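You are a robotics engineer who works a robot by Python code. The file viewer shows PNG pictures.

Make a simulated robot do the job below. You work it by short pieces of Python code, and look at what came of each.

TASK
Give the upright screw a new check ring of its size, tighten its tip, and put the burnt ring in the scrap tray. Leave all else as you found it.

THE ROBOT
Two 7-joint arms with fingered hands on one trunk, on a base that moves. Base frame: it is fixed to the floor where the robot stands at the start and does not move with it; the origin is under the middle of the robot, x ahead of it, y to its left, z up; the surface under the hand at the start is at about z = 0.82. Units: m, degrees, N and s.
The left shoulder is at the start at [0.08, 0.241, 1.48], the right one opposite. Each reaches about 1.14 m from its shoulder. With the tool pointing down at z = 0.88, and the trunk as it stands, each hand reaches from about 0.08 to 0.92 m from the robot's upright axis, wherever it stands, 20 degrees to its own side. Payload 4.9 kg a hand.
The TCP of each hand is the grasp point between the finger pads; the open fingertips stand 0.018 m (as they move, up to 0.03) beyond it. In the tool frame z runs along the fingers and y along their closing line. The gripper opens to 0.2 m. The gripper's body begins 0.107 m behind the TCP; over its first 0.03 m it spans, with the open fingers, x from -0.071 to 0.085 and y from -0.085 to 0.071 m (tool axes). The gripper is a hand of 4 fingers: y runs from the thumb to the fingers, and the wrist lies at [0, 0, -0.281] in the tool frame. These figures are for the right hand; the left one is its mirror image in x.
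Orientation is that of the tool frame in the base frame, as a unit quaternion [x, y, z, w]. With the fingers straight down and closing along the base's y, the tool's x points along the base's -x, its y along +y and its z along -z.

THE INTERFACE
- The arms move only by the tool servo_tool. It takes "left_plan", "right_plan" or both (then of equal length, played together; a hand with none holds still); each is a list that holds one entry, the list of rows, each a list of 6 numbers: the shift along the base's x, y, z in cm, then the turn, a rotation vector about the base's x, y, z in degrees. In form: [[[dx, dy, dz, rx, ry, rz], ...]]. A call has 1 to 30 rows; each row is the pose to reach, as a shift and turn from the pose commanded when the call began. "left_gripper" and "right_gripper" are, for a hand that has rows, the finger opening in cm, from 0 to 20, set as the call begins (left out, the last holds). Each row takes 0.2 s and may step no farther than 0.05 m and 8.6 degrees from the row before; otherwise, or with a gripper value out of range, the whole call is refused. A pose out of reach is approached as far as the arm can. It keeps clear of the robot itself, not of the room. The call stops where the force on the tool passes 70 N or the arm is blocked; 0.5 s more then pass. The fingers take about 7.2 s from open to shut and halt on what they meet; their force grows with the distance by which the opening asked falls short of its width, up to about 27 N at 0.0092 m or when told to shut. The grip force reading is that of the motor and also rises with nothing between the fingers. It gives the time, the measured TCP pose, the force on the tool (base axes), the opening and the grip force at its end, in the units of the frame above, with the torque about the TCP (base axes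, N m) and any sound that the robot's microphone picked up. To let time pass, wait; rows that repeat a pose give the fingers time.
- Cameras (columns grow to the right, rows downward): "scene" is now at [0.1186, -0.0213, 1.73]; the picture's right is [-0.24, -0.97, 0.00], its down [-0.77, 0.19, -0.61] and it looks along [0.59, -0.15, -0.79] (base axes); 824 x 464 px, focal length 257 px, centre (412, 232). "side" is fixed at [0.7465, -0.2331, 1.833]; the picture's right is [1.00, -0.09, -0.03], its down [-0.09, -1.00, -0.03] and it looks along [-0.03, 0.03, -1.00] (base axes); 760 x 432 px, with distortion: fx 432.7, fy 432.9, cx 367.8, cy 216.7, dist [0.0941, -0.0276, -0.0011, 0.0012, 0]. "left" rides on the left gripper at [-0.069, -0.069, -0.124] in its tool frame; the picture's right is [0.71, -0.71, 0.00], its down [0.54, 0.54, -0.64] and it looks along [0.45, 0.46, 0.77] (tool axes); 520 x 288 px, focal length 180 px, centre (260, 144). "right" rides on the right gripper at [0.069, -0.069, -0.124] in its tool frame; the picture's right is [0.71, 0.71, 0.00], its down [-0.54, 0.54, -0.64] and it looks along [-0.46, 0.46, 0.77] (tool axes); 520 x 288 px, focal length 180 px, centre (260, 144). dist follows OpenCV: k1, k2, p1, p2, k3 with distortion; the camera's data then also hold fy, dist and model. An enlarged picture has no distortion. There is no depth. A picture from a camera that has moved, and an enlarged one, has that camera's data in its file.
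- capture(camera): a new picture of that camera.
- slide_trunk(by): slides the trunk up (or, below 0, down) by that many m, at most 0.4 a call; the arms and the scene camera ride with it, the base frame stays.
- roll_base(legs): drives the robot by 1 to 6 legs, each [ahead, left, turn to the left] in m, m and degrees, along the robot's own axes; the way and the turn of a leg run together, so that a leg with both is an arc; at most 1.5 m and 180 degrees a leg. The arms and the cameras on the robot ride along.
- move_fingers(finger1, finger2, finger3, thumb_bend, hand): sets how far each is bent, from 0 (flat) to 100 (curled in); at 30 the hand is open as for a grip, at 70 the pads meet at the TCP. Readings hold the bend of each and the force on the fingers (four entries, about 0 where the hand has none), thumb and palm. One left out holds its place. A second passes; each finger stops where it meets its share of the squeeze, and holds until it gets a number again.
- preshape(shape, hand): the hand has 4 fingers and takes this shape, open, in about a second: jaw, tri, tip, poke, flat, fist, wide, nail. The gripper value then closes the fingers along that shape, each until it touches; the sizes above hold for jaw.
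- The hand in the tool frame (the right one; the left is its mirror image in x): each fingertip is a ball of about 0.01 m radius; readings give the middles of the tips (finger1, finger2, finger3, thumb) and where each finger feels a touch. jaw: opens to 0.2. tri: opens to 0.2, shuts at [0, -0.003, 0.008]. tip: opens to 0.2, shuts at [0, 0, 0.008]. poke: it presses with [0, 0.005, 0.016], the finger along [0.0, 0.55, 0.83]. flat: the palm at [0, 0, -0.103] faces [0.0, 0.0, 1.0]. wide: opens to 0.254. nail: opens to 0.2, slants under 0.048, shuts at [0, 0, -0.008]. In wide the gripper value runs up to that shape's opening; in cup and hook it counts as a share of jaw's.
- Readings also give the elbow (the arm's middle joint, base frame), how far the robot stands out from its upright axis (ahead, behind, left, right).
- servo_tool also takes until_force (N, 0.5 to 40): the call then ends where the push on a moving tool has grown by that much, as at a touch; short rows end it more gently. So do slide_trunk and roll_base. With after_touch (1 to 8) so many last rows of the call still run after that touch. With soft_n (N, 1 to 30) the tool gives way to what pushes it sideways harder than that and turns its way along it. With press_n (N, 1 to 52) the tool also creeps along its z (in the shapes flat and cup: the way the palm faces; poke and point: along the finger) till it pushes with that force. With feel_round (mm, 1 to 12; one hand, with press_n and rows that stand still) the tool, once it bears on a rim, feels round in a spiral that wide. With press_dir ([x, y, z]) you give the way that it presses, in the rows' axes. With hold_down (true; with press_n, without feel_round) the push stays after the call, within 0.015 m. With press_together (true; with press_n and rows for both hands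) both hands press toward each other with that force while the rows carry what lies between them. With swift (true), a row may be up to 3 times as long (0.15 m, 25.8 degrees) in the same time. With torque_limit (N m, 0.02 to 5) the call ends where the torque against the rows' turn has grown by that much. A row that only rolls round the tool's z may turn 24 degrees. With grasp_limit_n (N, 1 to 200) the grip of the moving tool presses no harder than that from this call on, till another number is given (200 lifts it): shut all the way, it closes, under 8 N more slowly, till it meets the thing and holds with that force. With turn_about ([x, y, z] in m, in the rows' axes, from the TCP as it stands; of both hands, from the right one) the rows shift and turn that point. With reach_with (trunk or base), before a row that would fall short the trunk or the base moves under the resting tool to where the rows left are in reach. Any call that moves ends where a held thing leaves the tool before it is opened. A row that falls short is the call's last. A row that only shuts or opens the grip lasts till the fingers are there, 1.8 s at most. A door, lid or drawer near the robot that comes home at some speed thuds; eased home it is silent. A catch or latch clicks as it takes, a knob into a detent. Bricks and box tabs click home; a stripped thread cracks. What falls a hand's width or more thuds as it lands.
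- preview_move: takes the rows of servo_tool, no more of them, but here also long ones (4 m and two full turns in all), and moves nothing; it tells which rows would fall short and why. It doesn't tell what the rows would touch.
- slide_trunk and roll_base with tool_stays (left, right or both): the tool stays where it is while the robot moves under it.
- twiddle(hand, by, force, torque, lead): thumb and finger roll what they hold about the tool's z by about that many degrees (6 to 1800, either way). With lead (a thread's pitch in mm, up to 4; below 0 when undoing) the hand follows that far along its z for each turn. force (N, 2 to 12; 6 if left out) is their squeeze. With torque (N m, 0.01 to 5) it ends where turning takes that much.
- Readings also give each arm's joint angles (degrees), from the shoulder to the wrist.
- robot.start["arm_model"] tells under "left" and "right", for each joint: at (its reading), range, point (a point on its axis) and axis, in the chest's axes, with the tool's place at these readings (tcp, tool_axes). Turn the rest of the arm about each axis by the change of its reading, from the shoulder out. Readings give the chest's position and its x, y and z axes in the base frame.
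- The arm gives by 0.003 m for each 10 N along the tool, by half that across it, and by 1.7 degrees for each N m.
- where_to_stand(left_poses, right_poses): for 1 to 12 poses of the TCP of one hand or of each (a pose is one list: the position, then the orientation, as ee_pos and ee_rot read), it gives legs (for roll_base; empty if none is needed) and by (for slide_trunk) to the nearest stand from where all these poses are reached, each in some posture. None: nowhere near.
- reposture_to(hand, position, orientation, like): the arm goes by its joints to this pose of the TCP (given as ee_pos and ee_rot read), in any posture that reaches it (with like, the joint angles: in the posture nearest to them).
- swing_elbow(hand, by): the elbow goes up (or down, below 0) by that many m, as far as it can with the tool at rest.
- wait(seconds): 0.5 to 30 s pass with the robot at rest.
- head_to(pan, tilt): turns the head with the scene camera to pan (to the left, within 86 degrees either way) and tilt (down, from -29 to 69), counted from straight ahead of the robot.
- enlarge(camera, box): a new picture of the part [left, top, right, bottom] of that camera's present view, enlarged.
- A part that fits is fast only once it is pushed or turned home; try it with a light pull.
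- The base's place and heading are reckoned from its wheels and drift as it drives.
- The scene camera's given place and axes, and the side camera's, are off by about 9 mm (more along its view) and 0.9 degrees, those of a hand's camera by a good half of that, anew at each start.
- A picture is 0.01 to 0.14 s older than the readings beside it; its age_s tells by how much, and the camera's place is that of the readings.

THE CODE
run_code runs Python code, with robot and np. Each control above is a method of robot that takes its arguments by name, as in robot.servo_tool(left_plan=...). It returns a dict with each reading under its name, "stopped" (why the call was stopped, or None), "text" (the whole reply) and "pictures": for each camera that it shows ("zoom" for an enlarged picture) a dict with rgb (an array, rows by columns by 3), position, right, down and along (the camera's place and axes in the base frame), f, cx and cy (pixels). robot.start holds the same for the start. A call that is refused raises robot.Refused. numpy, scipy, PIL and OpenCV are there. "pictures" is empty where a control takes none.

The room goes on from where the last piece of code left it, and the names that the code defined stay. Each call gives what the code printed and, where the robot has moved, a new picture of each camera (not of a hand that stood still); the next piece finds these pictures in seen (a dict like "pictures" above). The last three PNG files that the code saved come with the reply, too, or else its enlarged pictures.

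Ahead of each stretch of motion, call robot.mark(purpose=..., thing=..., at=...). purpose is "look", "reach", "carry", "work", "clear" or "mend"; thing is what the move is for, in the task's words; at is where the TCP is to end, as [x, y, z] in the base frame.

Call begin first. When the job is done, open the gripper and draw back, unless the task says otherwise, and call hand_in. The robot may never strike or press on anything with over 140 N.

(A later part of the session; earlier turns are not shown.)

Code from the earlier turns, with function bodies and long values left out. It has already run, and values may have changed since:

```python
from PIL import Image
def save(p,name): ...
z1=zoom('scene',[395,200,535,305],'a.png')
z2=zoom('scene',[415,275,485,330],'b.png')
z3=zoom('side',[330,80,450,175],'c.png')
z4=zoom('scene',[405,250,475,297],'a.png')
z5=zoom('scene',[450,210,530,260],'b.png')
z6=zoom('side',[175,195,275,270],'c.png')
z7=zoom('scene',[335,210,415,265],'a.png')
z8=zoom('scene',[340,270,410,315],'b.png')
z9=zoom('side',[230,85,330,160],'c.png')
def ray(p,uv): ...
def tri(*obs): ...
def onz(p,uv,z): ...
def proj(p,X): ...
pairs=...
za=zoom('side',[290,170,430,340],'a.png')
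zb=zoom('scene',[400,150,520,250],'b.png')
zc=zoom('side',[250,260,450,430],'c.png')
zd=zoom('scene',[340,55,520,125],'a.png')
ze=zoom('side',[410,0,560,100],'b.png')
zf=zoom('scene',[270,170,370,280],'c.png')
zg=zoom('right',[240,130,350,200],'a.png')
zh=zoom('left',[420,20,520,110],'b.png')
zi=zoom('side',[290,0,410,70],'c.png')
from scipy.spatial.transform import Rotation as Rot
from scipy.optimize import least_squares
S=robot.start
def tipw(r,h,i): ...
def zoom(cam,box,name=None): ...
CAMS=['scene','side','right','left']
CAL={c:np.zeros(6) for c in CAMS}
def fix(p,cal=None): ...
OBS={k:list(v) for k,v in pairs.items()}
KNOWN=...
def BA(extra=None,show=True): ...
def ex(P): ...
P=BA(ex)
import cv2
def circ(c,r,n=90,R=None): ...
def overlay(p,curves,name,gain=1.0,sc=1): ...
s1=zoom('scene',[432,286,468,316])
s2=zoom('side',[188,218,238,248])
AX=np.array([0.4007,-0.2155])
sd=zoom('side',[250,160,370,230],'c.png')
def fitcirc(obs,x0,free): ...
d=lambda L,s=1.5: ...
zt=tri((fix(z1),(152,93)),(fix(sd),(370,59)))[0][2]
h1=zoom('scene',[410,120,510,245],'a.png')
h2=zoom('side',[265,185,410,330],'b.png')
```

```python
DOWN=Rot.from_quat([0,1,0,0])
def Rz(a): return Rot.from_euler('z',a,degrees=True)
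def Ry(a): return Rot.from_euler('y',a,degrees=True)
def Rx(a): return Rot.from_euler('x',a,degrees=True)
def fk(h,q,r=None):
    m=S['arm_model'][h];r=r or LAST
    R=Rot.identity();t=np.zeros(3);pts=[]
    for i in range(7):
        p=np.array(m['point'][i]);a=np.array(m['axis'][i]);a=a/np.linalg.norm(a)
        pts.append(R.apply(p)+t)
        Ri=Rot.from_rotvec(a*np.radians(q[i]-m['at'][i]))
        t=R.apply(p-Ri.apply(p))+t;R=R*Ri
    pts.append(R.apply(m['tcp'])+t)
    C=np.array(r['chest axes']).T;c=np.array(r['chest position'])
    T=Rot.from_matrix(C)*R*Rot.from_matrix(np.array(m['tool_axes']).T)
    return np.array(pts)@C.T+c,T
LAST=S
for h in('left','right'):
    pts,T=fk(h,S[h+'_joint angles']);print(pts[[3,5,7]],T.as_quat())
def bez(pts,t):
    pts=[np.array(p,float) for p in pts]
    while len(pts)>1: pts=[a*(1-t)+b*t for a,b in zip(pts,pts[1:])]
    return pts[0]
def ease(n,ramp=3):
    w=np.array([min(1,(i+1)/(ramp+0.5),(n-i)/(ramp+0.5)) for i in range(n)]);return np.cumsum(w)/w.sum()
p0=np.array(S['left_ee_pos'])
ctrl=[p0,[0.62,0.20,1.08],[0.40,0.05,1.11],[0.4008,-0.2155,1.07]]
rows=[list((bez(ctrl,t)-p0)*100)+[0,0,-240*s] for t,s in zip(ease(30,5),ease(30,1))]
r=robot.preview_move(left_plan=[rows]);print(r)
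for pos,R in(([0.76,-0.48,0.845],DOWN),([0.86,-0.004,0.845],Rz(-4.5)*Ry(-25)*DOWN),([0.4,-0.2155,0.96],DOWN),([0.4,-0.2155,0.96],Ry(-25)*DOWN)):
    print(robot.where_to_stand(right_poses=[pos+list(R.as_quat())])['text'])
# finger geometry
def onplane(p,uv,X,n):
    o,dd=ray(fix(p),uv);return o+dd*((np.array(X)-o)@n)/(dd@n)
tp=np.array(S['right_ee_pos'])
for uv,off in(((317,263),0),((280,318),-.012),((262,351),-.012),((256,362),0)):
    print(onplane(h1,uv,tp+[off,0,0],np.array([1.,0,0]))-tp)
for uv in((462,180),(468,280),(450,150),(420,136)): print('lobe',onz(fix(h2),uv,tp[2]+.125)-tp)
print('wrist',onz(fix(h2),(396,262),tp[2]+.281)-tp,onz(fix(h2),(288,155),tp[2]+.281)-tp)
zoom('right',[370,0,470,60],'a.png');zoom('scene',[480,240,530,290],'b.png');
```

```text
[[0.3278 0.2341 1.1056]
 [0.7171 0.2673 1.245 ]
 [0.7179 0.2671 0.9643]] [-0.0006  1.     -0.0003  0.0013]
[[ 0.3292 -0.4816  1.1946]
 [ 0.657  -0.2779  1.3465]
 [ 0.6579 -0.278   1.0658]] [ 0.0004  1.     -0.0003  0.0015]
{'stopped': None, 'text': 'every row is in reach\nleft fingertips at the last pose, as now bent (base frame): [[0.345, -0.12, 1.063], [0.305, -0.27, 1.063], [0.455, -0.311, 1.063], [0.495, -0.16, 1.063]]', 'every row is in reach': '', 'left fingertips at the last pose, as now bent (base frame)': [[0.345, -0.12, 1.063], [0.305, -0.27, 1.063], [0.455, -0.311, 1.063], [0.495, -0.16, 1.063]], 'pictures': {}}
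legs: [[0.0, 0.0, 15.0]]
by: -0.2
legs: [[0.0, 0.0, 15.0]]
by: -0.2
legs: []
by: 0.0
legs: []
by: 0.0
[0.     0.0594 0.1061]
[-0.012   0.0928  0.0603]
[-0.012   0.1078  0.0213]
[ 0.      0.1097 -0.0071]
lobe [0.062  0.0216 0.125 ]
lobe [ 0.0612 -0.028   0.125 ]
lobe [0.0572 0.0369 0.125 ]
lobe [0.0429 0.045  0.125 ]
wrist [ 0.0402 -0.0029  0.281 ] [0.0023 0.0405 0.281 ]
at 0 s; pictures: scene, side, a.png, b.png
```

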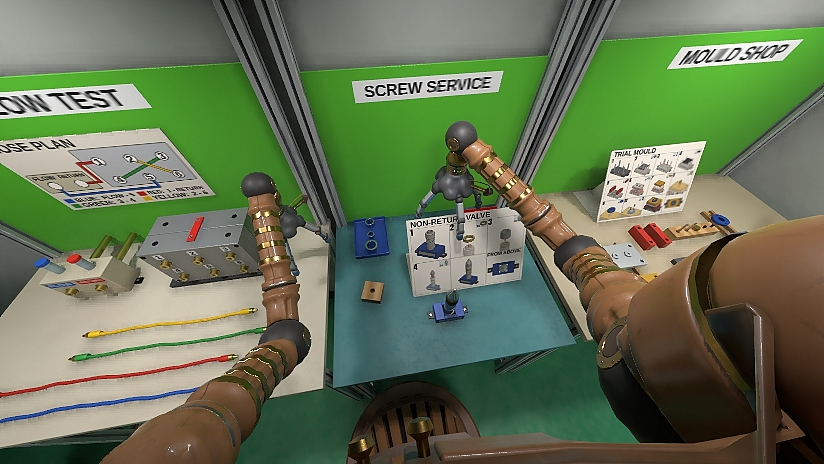

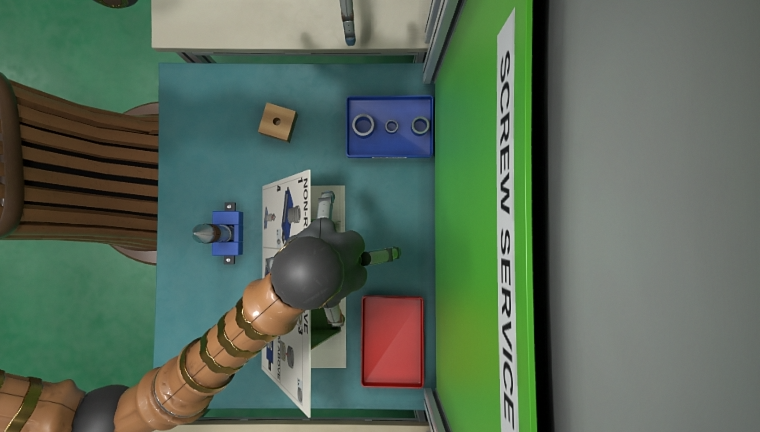

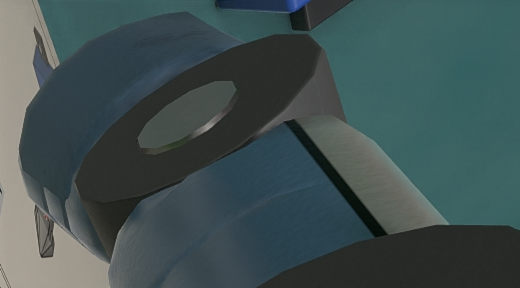

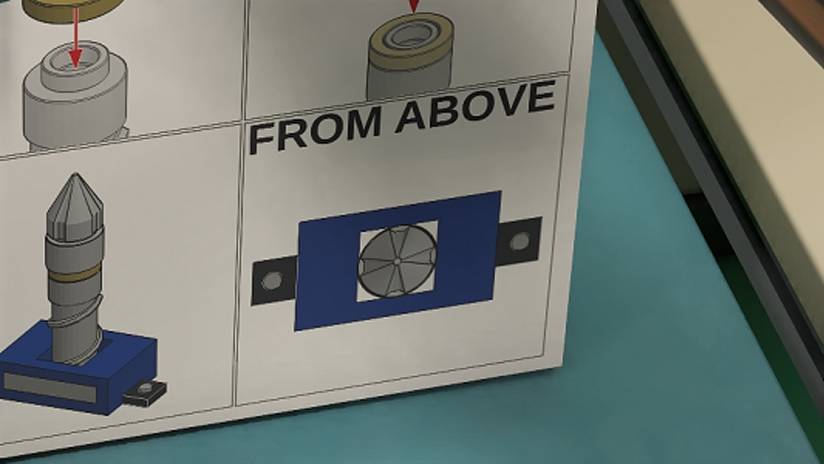

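```python
def pose(h,r=None):
    r=r or LAST;return np.array(r[h+'_ee_pos']),Rot.from_quat(r[h+'_ee_rot'])
def yawtilt(R):
    Q=R*DOWN.inv();zz=Q.apply([0,0,1]);xx=Q.apply([1,0,0])
    return round(float(np.degrees(np.arctan2(xx[1],xx[0]))),1),np.degrees(zz[:2]).round(2)
LOG=[]
def rep(r,h):
    global LAST
    LAST=r;LOG.append(r)
    print('t',r['time_s'],'stopped:',r['stopped'])
    for k in r:
        if k not in S and k not in('pictures',): print('  *',k,r[k])
    for hh in ([h] if h!='both' else ['left','right']):
        print(' ',hh,r[hh+'_ee_pos'],yawtilt(pose(hh)[1]),'F',r[hh+'_force'],'T',r[hh+'_torque'],'w',r[hh+'_grip_width'],'gf',r[hh+'_grip_force'],r[hh+'_finger forces'])
        print('   q',r[hh+'_joint angles'],'elbow',r[hh+'_elbow'],'chest',r['chest position'],'\n   tips',r[hh+'_fingertips'],r[hh+'_bend'])
    for c,p in r.get('pictures',{}).items(): p['cam']=c
    return r
pr,Rr=pose('right')
for pos,R in(([0.76,-0.48,0.845],DOWN),([0.86,-0.004,0.845],Rz(-4.5)*Ry(-25)*DOWN),([0.86,-0.004,0.845],Rz(-4.5)*Ry(-18)*DOWN)):
    dd=(np.array(pos)-pr)*100;rv=(R*Rr.inv()).as_rotvec(degrees=True)
    print(robot.preview_move(right_plan=[[[dd[0],dd[1],0,*rv],[*dd,*rv]]])['text'])
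robot.mark(purpose='reach',thing='tip of the screw',at=[0.4008,-0.2155,0.983])
ctrl=[p0,[0.62,0.20,1.08],[0.40,0.05,1.10],[0.4008,-0.2155,1.06]]
rows=[list((bez(ctrl,t)-p0)*100)+[0,0,-215*s] for t,s in zip(ease(27,5),ease(27,1))]
r=rep(robot.servo_tool(left_plan=[rows],left_gripper=6.5),'left')
lA=zoom('left',[190,70,330,210],'a.png')
```

```text
every row is in reach
right fingertips at the last pose, as now bent (base frame): [[0.648, -0.479, 0.837], [0.757, -0.37, 0.838], [0.866, -0.479, 0.838], [0.757, -0.589, 0.838]]
every row is in reach
right fingertips at the last pose, as now bent (base frame): [[0.762, 0.005, 0.792], [0.869, 0.106, 0.839], [0.959, -0.011, 0.885], [0.852, -0.113, 0.838]]
every row is in reach
right fingertips at the last pose, as now bent (base frame): [[0.756, 0.005, 0.804], [0.868, 0.106, 0.838], [0.963, -0.011, 0.872], [0.851, -0.113, 0.838]]
t 9.9 stopped: None
  * left joints allow a turn about the tool's z of [160.0, -200.0]
  left [0.3989, -0.2169, 1.0617] (145.0, array([0.18, 0.18])) F [0.1, 0.7, -0.1] T [0.0, 0.0, -0.01] w 0.0655 gf 0.0 [0.0, 0.0, 0.1, 0.0, 0.0, 0.0]
   q [-2.4, 78.0, -98.3, 108.9, 75.8, -86.0, -12.4] elbow [0.5128, 0.1833, 1.3805] chest [0.0063, -0.0032, 1.4803] 
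   tips [[-0.0422, 0.0001, 0.0084], [0.0002, 0.0419, 0.0075], [0.0423, 0.0003, 0.0081], [0.0005, -0.0423, 0.0076]] [57.0, 57.0, 57.0, 57.0]
at 10 s; pictures: scene, left, side, a.png
```

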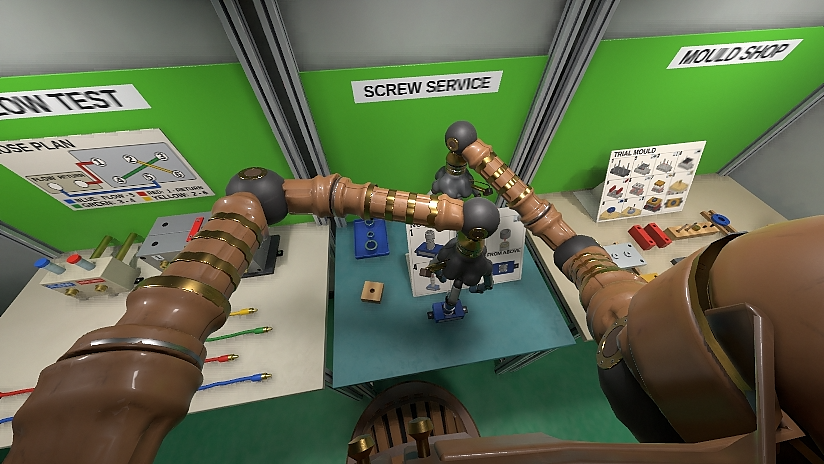

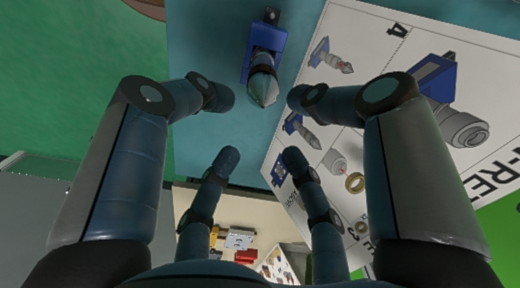

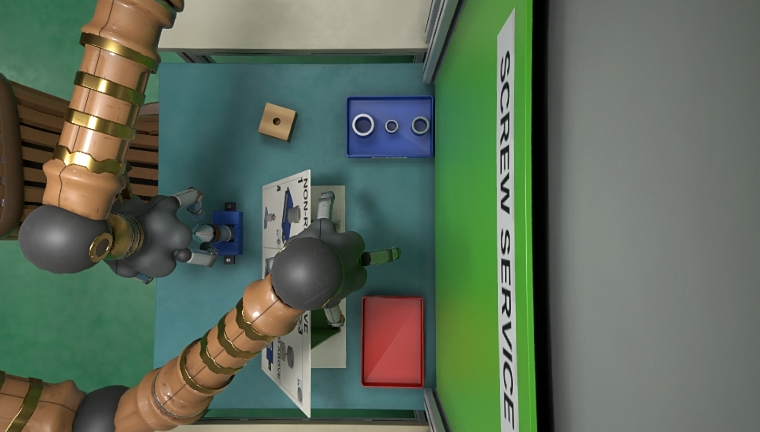

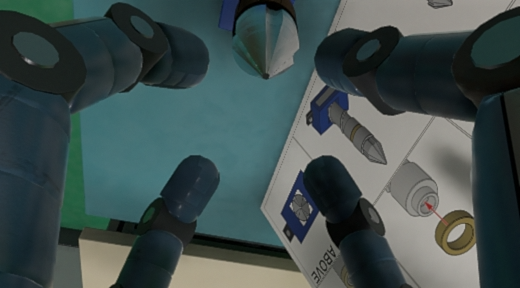

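```python
R1=LAST
lB=zoom('left',[225,0,305,115],'a.png');sB=zoom('side',[150,180,250,275],'b.png');cB=zoom('scene',[420,250,510,325],'c.png')
overlay(lB,[circ([*AX,0.9831],.019,40),circ([*AX,0.9625],.02,40),circ([*AX,0.9387],.02,40),[P['apex'],P['boltL']]],'a.png',1.8,3)
overlay(sB,[[tipw(R1,'left',i) for i in range(4)],[P['apex'],P['boltL'],P['boltR']]],'b.png',1.5,2)
overlay(lA,[[tipw(R1,'left',i) for i in range(4)],[P['apex']]],'c.png',1.8,2)
print(R1['text'])
```

```text
time_s: 9.9
left_ee_pos: [0.3989, -0.2169, 1.0617]
left_ee_rot: [0.954, -0.301, -0.001, 0.002]
left_force: [0.1, 0.7, -0.1]
left_torque: [0.0, 0.0, -0.01]
left_grip_width: 0.0655
left_grip_force: 0.0
left_shape: jaw
left_bend: [57.0, 57.0, 57.0, 57.0]
left_finger forces: [0.0, 0.0, 0.1, 0.0, 0.0, 0.0]
left_fingertips: [[-0.0422, 0.0001, 0.0084], [0.0002, 0.0419, 0.0075], [0.0423, 0.0003, 0.0081], [0.0005, -0.0423, 0.0076]]
left_joint angles: [-2.4, 78.0, -98.3, 108.9, 75.8, -86.0, -12.4]
left_elbow: [0.5128, 0.1833, 1.3805]
right_ee_pos: [0.664, -0.2796, 1.0625]
right_ee_rot: [0.0, 1.0, 0.0, -0.001]
right_force: [0.2, 0.2, -0.2]
right_torque: [-0.02, 0.05, 0.03]
right_grip_width: 0.1998
right_grip_force: 0.0
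right_shape: jaw
right_bend: [30.0, 30.0, 30.0, 30.0]
right_finger forces: [0.0, 0.1, 0.1, 0.0, 0.0, 0.0]
right_fingertips: [[0.1088, 0.0, 0.0083], [0.0005, 0.1089, 0.008], [-0.1093, 0.0004, 0.0076], [-0.0001, -0.1105, 0.0077]]
right_joint angles: [50.4, 48.4, -68.9, 104.4, 50.3, -115.1, -53.3]
right_elbow: [0.3292, -0.4811, 1.1982]
left joints allow a turn about the tool's z of: [160.0, -200.0]
trunk travel left (down, up): [-0.498, 0.342]
robot x, y, heading: [-0.0054, -0.0019, -0.0]
stands out: [0.783, 0.3, 0.319, 0.575]
chest position: [0.0063, -0.0032, 1.4803]
chest axes: [[1.0, 0.0, -0.0045], [0.0, 1.0, 0.0019], [0.0045, -0.0019, 1.0]]
head pan, tilt: [-13.9, 52.0]
at 10 s; pictures: a.png, b.png, c.png
```

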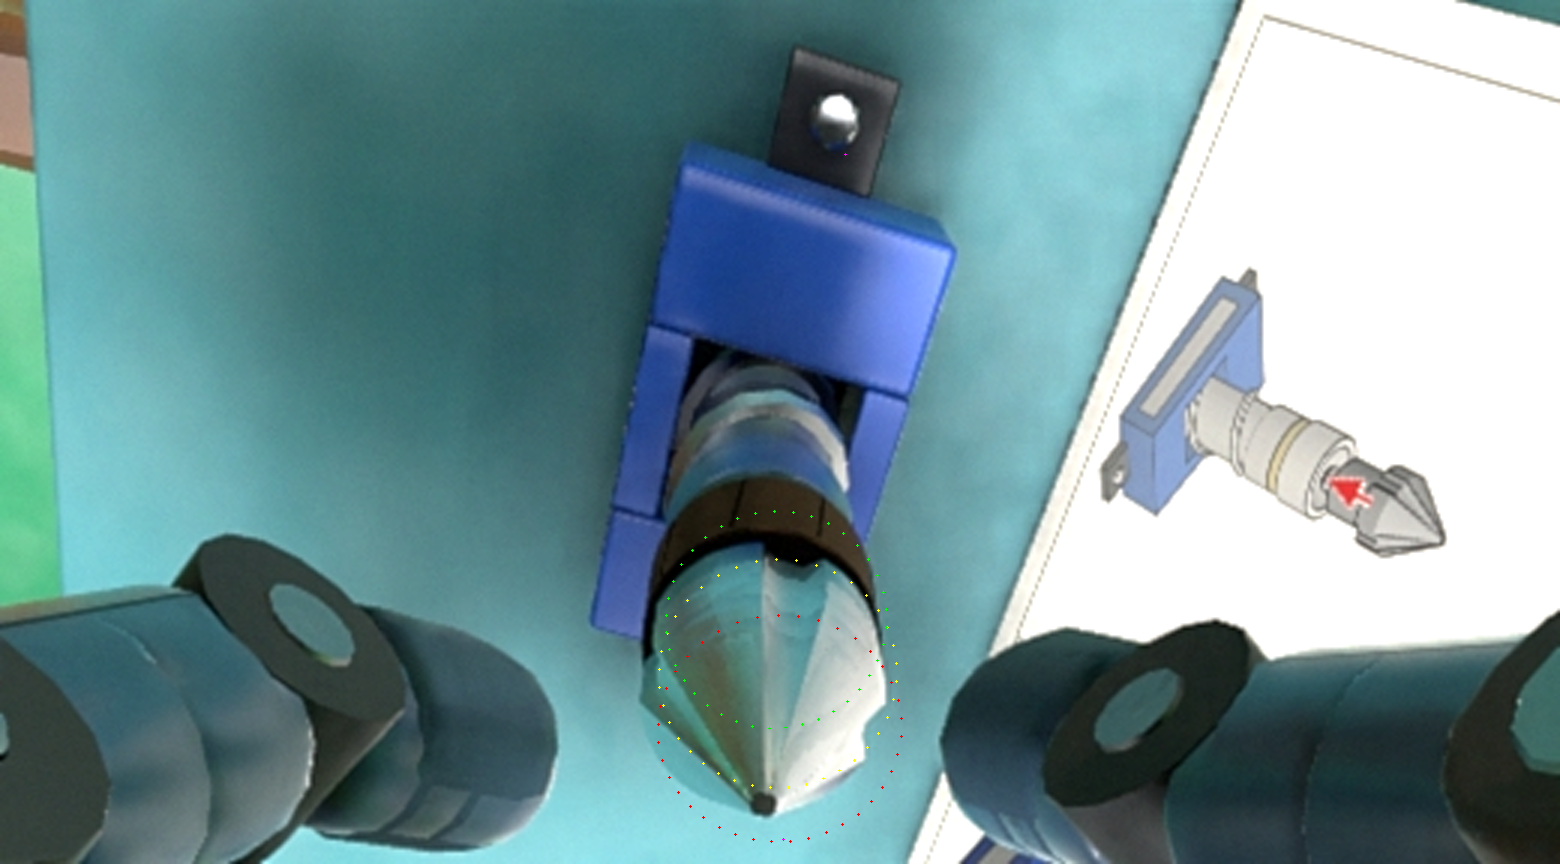

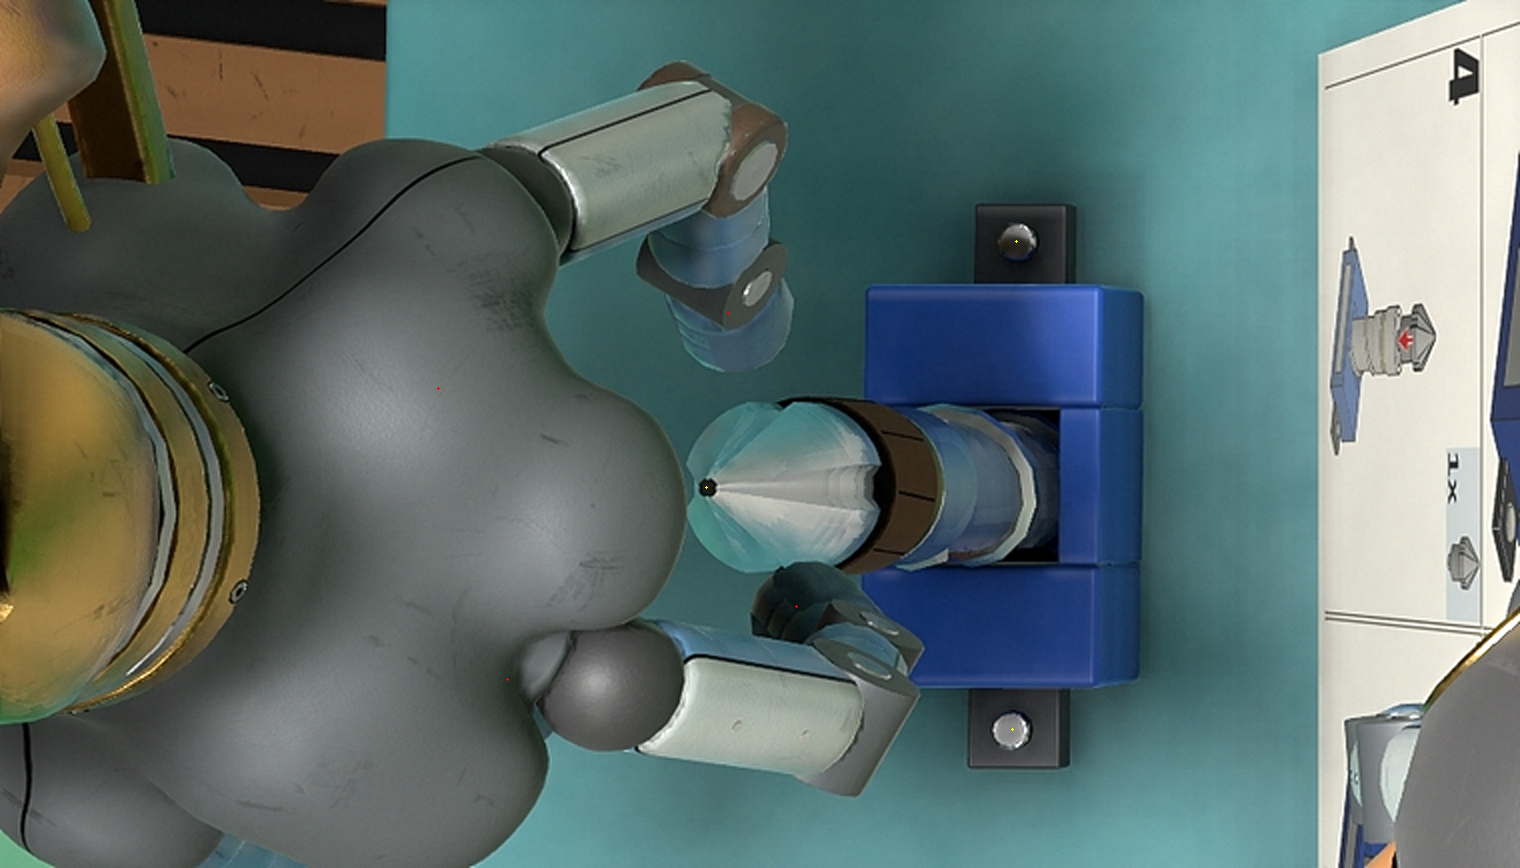

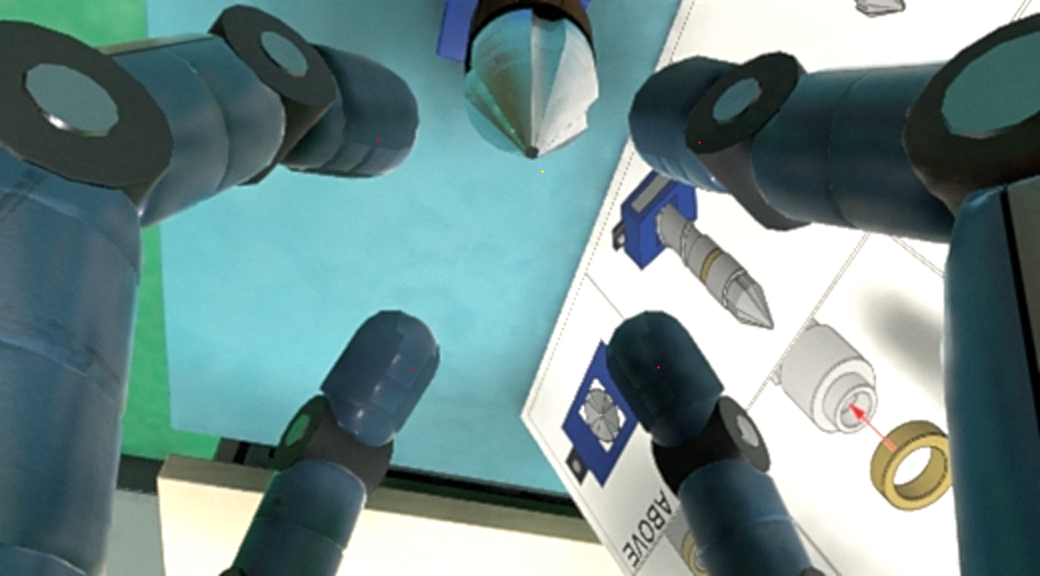

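```python
def addtips(r,h,p,uvs):
    for uv in uvs:
        Xs=[tipw(r,h,i) for i in range(4)]
        X=min(Xs,key=lambda X:np.linalg.norm(proj(fix(p),X)-uv));KNOWN.append((X,p,uv))
for k in range(4): addtips(R1,'left',lA,d([(362,120),(686,120),(394,355),(651,355)],2))
addtips(R1,'left',sB,d([(738,318),(803,613)],2))
OBS['apex'].append((lB,(763/3,804/3)));OBS['boltL'].append((lB,(836/3,120/3)));OBS['apex'].append((sB,(354,244)))
P=BA(ex)
lC=zoom('left',[20,30,260,288],'a.png')
save(cB,'b.png')
```

```text
cost 20.34183660398218 93
scene [-6.0201  4.2539  0.1632] [-0.7514 -0.1374 -0.0252]
side [ 3.5915  6.0186 -3.0318] [ 0.1878  0.1204 -0.422 ]
right [0.7082 1.3708 4.5622] [-0.0968  0.1085  0.017 ]
left [1.4122 3.0854 8.6477] [-0.1365  0.0431 -0.432 ]
apex [ 0.3999 -0.2142  1.0157] [0.5642 0.7143 1.3492]
boltL [ 0.4046 -0.152   0.8307] [0.6498 0.6988 1.8524]
boltR [ 0.3949 -0.2759  0.8306] [0.8082 0.9159 1.8601]
blk1 [0.5788 0.0521 0.8494] [0.6866 0.6348 1.39  ]
blk2 [ 0.5539 -0.0129  0.8494] [0.6964 0.6799 1.4454]
blk3 [0.4886 0.0122 0.8496] [0.7187 0.7148 1.4481]
blk4 [0.5139 0.0773 0.8495] [0.772  0.7729 1.4547]
hole [0.5338 0.0322 0.8495] [0.6965 0.6836 1.3879]
big [0.7306 0.0072 0.8552] [0.878  0.8148 1.9168]
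small [0.7959 0.0023 0.8424] [0.9807 0.9021 2.0509]
med [ 0.8611 -0.0034  0.8491] [1.1344 0.9854 2.1688]
lab1 [ 0.8962 -0.0335  1.4093] [1.8732 1.3499 1.6739]
lab2 [ 0.8962 -0.0333  1.3496] [1.8442 1.31   1.7234]
cardBL [ 0.4841 -0.1107  0.8269] [0.7048 0.7049 1.9067]
side [  3.5594 -10.6507]
scene [2.5286 2.1227]
scene [ 2.4829 -0.7774]
scene [-0.3174 -2.897 ]
scene [2.0539 3.2621]
scene [0.3551 0.4094]
side [1.7241 3.8201]
side [2.3011 0.0184]
side [1.3517 1.1494]
left [ 0.5602 -0.5534]
left [1.6873 2.0707]
left [ 1.7388 -0.1527]
left [-1.4951  0.332 ]
left [ 0.5602 -0.5534]
left [1.6873 2.0707]
left [ 1.7388 -0.1527]
left [-1.4951  0.332 ]
left [ 0.5602 -0.5534]
left [1.6873 2.0707]
left [ 1.7388 -0.1527]
left [-1.4951  0.332 ]
left [ 0.5602 -0.5534]
left [1.6873 2.0707]
left [ 1.7388 -0.1527]
left [-1.4951  0.332 ]
side [-2.4698  0.6763]
side [-0.6147 -0.687 ]
at 10 s; pictures: a.png, b.png
```

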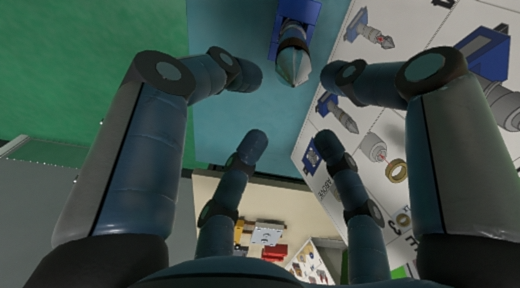

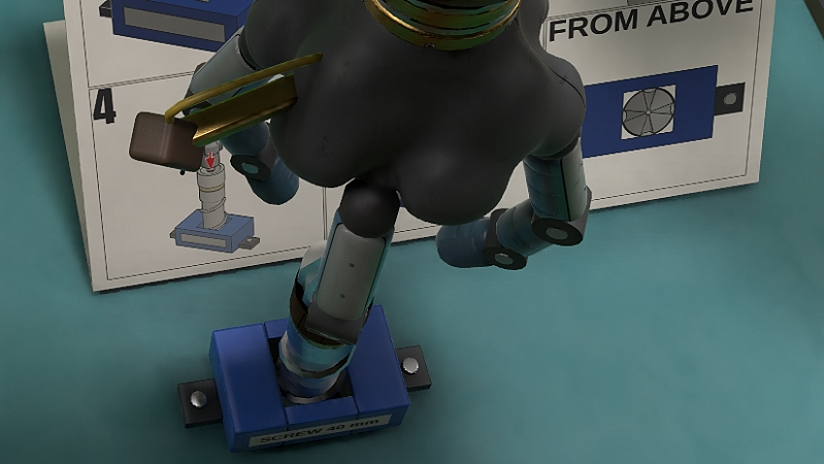

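```python
AX=np.array([0.3999,-0.2142])
def line(h,to,n,dyaw=0,ramp=3,level=False):
    p,R=pose(h);dp=(np.array(to)-p)*100
    rows=[]
    zz=(R*DOWN.inv()).apply([0,0,1]);cor=np.cross(zz,[0,0,1]) if level else np.zeros(3)
    for t,s in zip(ease(n,ramp),ease(n,1)):
        if level: rv=(Rz(dyaw*s)*Rot.from_rotvec(cor*s)).as_rotvec(degrees=True)
        else: rv=[0,0,dyaw*s]
        rows.append([float(v) for v in (*(dp*t),*rv)])
    return rows
r=rep(robot.servo_tool(left_plan=[line('left',[*AX,0.9842],19,-149.5)],left_gripper=4.8),'left')
R2=r
lD=zoom('left',[205,85,315,185]);overlay(lD,[circ([*AX,0.9837],.019,40),circ([*AX,0.9683],.019,40),circ([*AX,0.9632],.02,40),circ([*AX,0.9394],.02,40),[P['apex']]+[tipw(r,'left',i) for i in range(4)]],'a.png',1.8,3)
```

```text
t 14.1 stopped: None
  * left joints allow a turn about the tool's z of [10.0, -360.0]
  left [0.4005, -0.2115, 0.9843] (-4.8, array([ 0.21, -0.47])) F [0.0, 0.0, 0.0] T [0.0, 0.0, -0.03] w 0.0477 gf 0.1 [0.1, 0.1, 0.0, 0.0, 0.1, 0.0]
   q [-6.1, 84.1, -112.5, 104.6, 78.0, -70.2, -160.8] elbow [0.5189, 0.1556, 1.4176] chest [0.0074, -0.0018, 1.4793] 
   tips [[-0.0337, 0.0005, 0.0082], [0.0004, 0.0331, 0.0086], [0.0334, -0.0003, 0.0087], [0.0003, -0.0345, 0.0084]] [61.0, 61.0, 61.0, 60.0]
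at 14 s; pictures: scene, left, side, a.png
```

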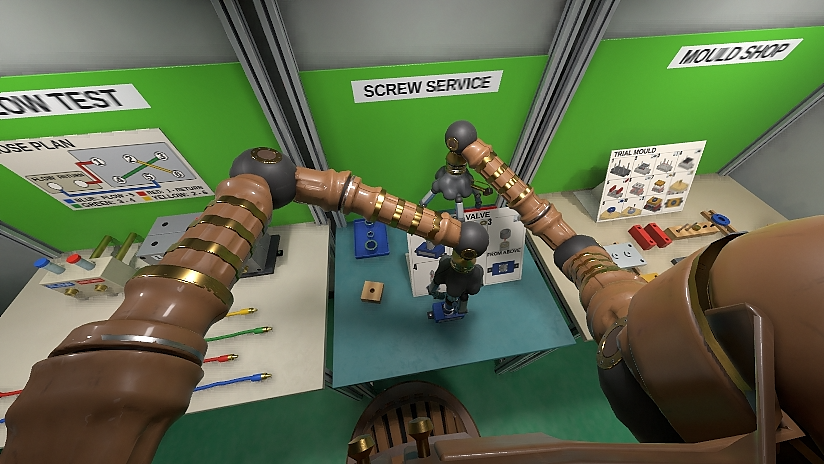

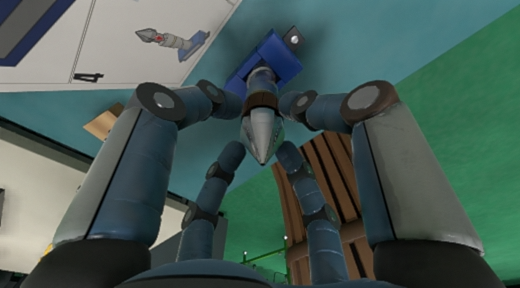

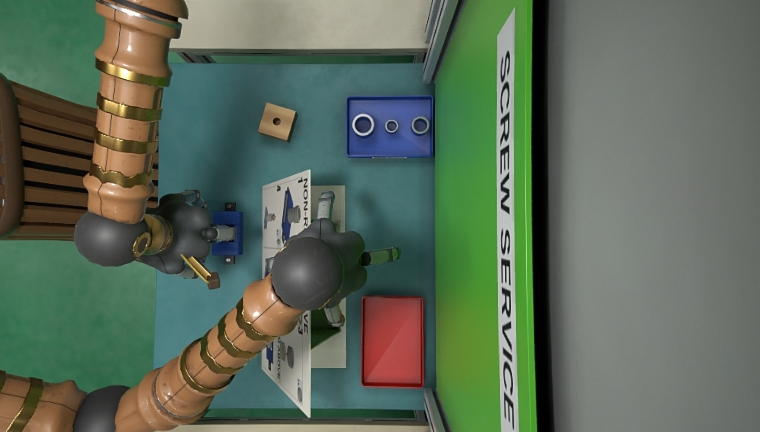

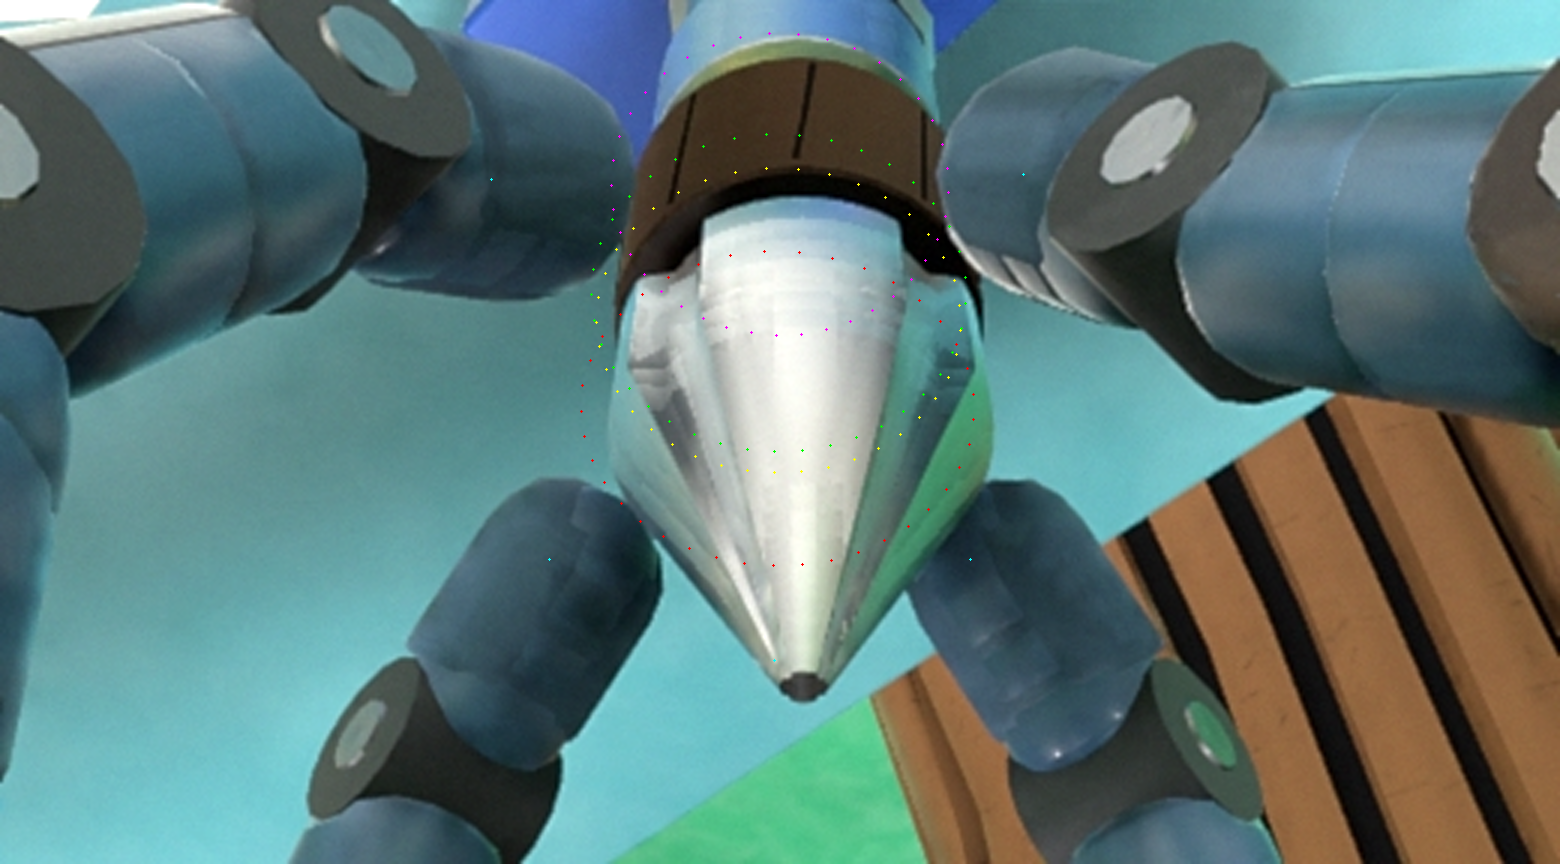

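```python
for k in range(4): addtips(R2,'left',lD,d([(522,187),(1050,178),(572,566),(997,568)],3))
OBS['apex']+= [(lD,(803/3,686/3))]*3+[(lB,(763/3,804/3))]*2
P=BA(ex,show=False)
for c in CAMS: print(c,CAL[c][:3]*1000,np.degrees(CAL[c][3:]))
print({k:P[k] for k in('apex','boltL','med','hole')})
for p,uv in OBS['apex']:
    o,dd=ray(fix(p),uv);v=P['apex']-o;print(p['cam'],(v-(v@dd)*dd)*1000)
print('tips mean',np.mean([tipw(R2,'left',i) for i in range(4)],0))
dz=P['apex'][2]-1.0152;AX=P['apex'][:2]
overlay(lD,[circ([*AX,0.9831+dz],.019,40),circ([*AX,0.9677+dz],.019,40),circ([*AX,0.9625+dz],.02,40),circ([*AX,0.9387+dz],.02,40),[P['apex']]+[tipw(r,'left',i) for i in range(4)]],'a.png',1.8,3)
sC=zoom('side',[165,185,255,280]);overlay(sC,[[tipw(R2,'left',i) for i in range(4)]],'b.png',1.5,2)
cC=zoom('scene',[420,260,500,325]);overlay(cC,[[tipw(R2,'left',i) for i in range(4)]],'c.png',1.8,2)
```

```text
scene [-7.8603  4.4369 -1.8139] [-0.7606 -0.0227  0.0094]
side [ 3.6015  5.2088 -5.0972] [ 0.1119  0.0906 -0.2818]
right [0.5763 1.1049 4.1733] [-0.0639  0.0902  0.0327]
left [-0.1728  2.8283  8.962 ] [-0.0756  0.0724 -0.2517]
{'apex': array([ 0.3986, -0.2136,  1.0165]), 'boltL': array([ 0.4036, -0.1517,  0.831 ]), 'med': array([ 0.8614, -0.0036,  0.8484]), 'hole': array([0.5334, 0.0327, 0.849 ])}
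scene [-0.1564 -0.0403 -0.0507]
side [-0.0243  0.2056  0.0166]
left [ 0.0022 -0.1589  0.085 ]
side [-0.3799  0.2679  0.1704]
left [ 0.2057  0.0077 -0.1398]
left [ 0.2057  0.0077 -0.1398]
left [ 0.2057  0.0077 -0.1398]
left [ 0.0022 -0.1589  0.085 ]
left [ 0.0022 -0.1589  0.085 ]
tips mean [ 0.4003 -0.2117  0.9758]
at 14 s; pictures: a.png, b.png, c.png
```

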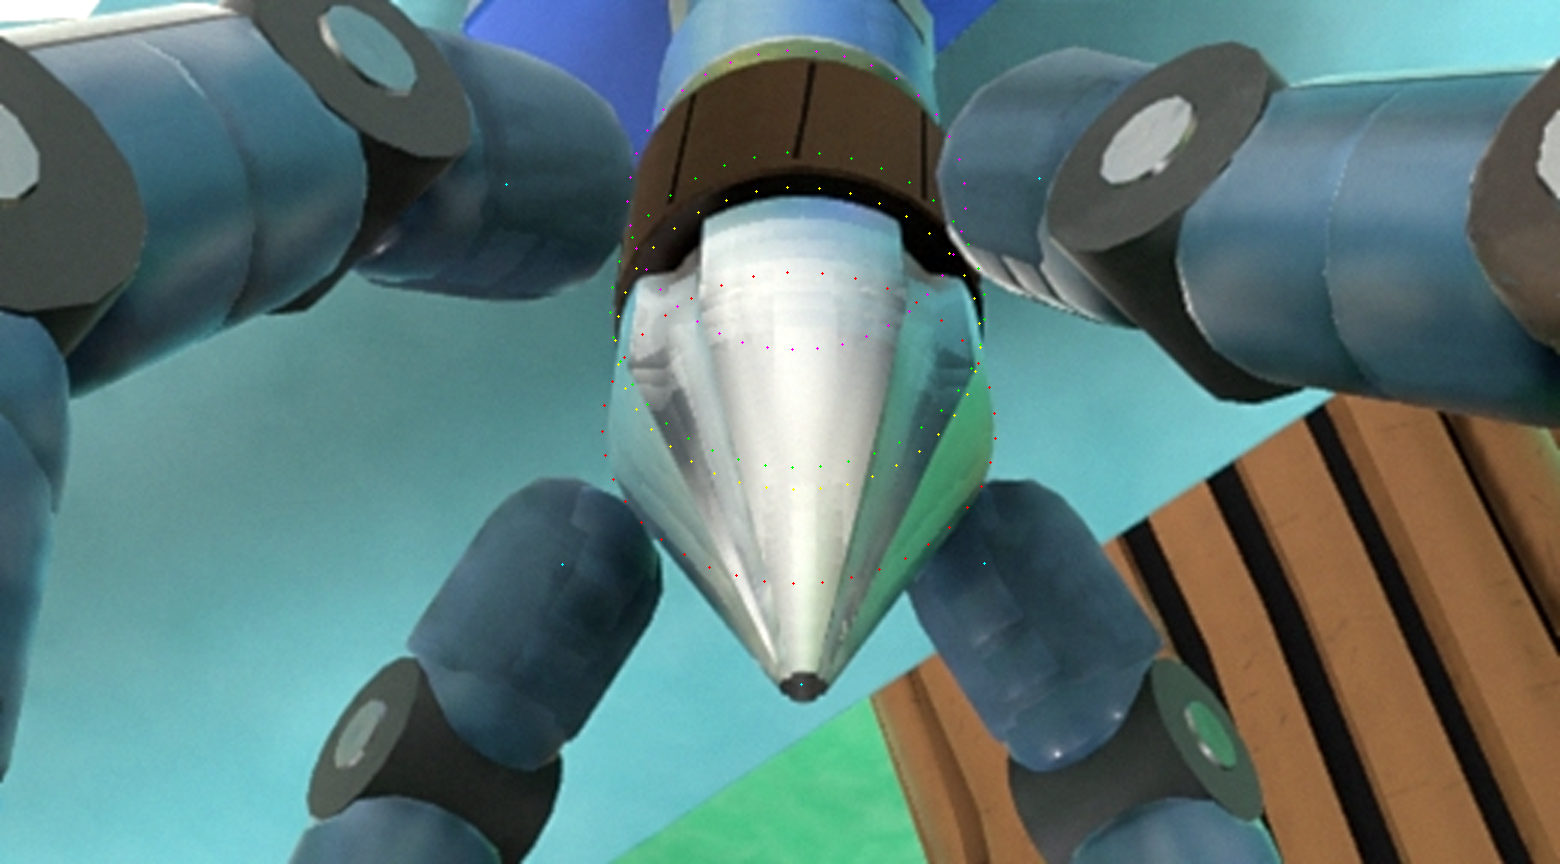

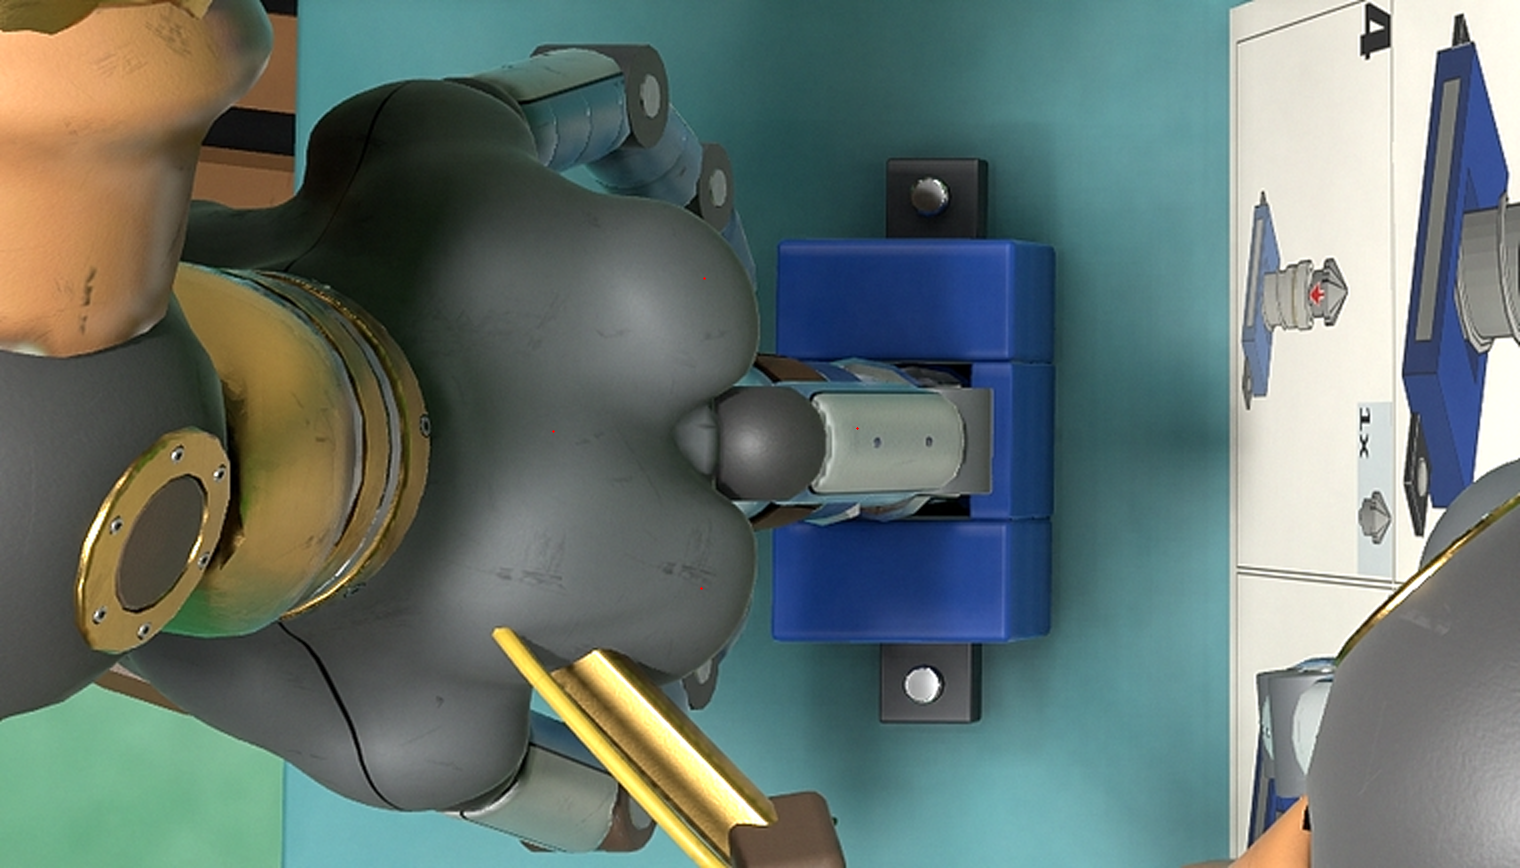

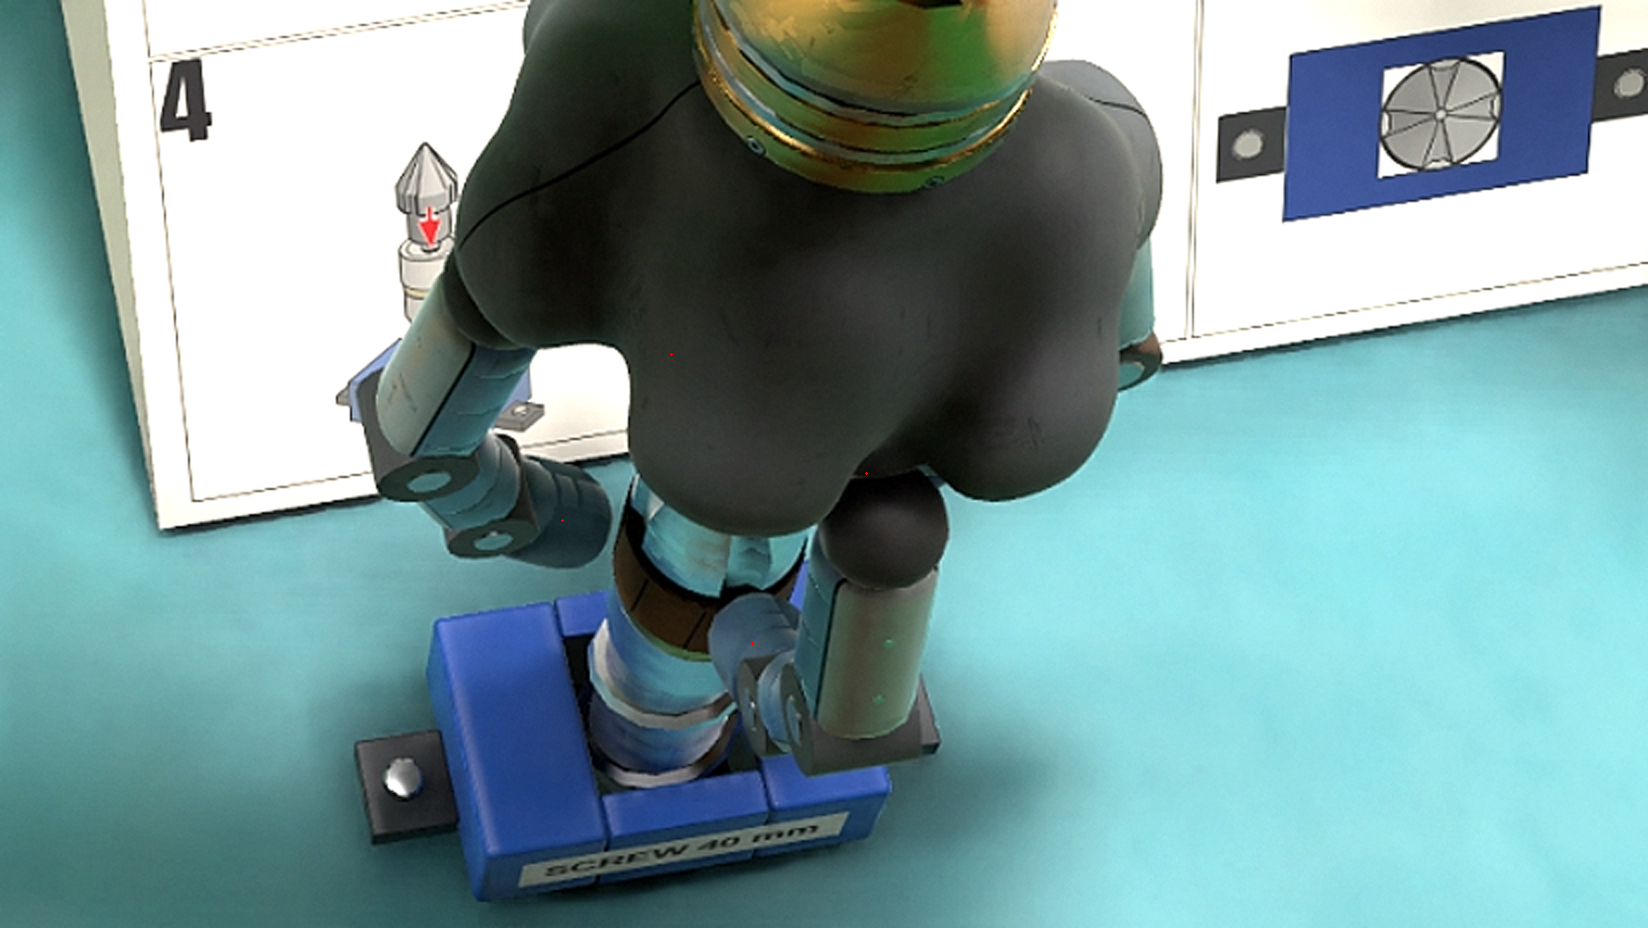

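```python
row=[-0.15,-0.18,0.12,-0.25,-0.1,0]
r=rep(robot.servo_tool(left_plan=[[row]*6],left_gripper=0),'left')
R3=r
lE=zoom('left',[205,85,315,185]);overlay(lE,[circ([*AX,0.9831+dz],.019,40),circ([*AX,0.9677+dz],.019,40),[P['apex']]+[tipw(r,'left',i) for i in range(4)]],'a.png',1.8,2)
print(np.mean([tipw(r,'left',i) for i in range(4)],0))
```

```text
t 15.8 stopped: None
  * left_mean force [-0.9, 0.01, 0.21]
  * left_touch [[-0.0196, 0.0011, 0.0075], [-0.0012, 0.0195, 0.0087], [0.0185, 0.0008, 0.0072], [0.0, -0.0179, 0.0071]]
  * right_mean force [-0.09, -0.03, 0.11]
  * left joints allow a turn about the tool's z of [10.0, -360.0]
  left [0.3994, -0.2144, 0.9844] (-4.4, array([-0.11,  0.12])) F [-1.5, 0.4, 0.4] T [0.06, 0.02, 0.06] w 0.0338 gf 26.6 [22.2, 25.3, 22.8, 0.0, 24.7, 0.0]
   q [-6.1, 84.0, -112.5, 105.1, 77.3, -70.1, -159.5] elbow [0.5152, 0.155, 1.4153] chest [0.0073, -0.0021, 1.4793] 
   tips [[-0.0266, -0.0004, 0.0069], [0.0001, 0.026, 0.0081], [0.0246, 0.0004, 0.0068], [-0.0004, -0.0242, 0.0071]] [64.0, 64.0, 64.0, 63.0]
[ 0.4    -0.214   0.9772]
at 16 s; pictures: scene, left, side, a.png
```

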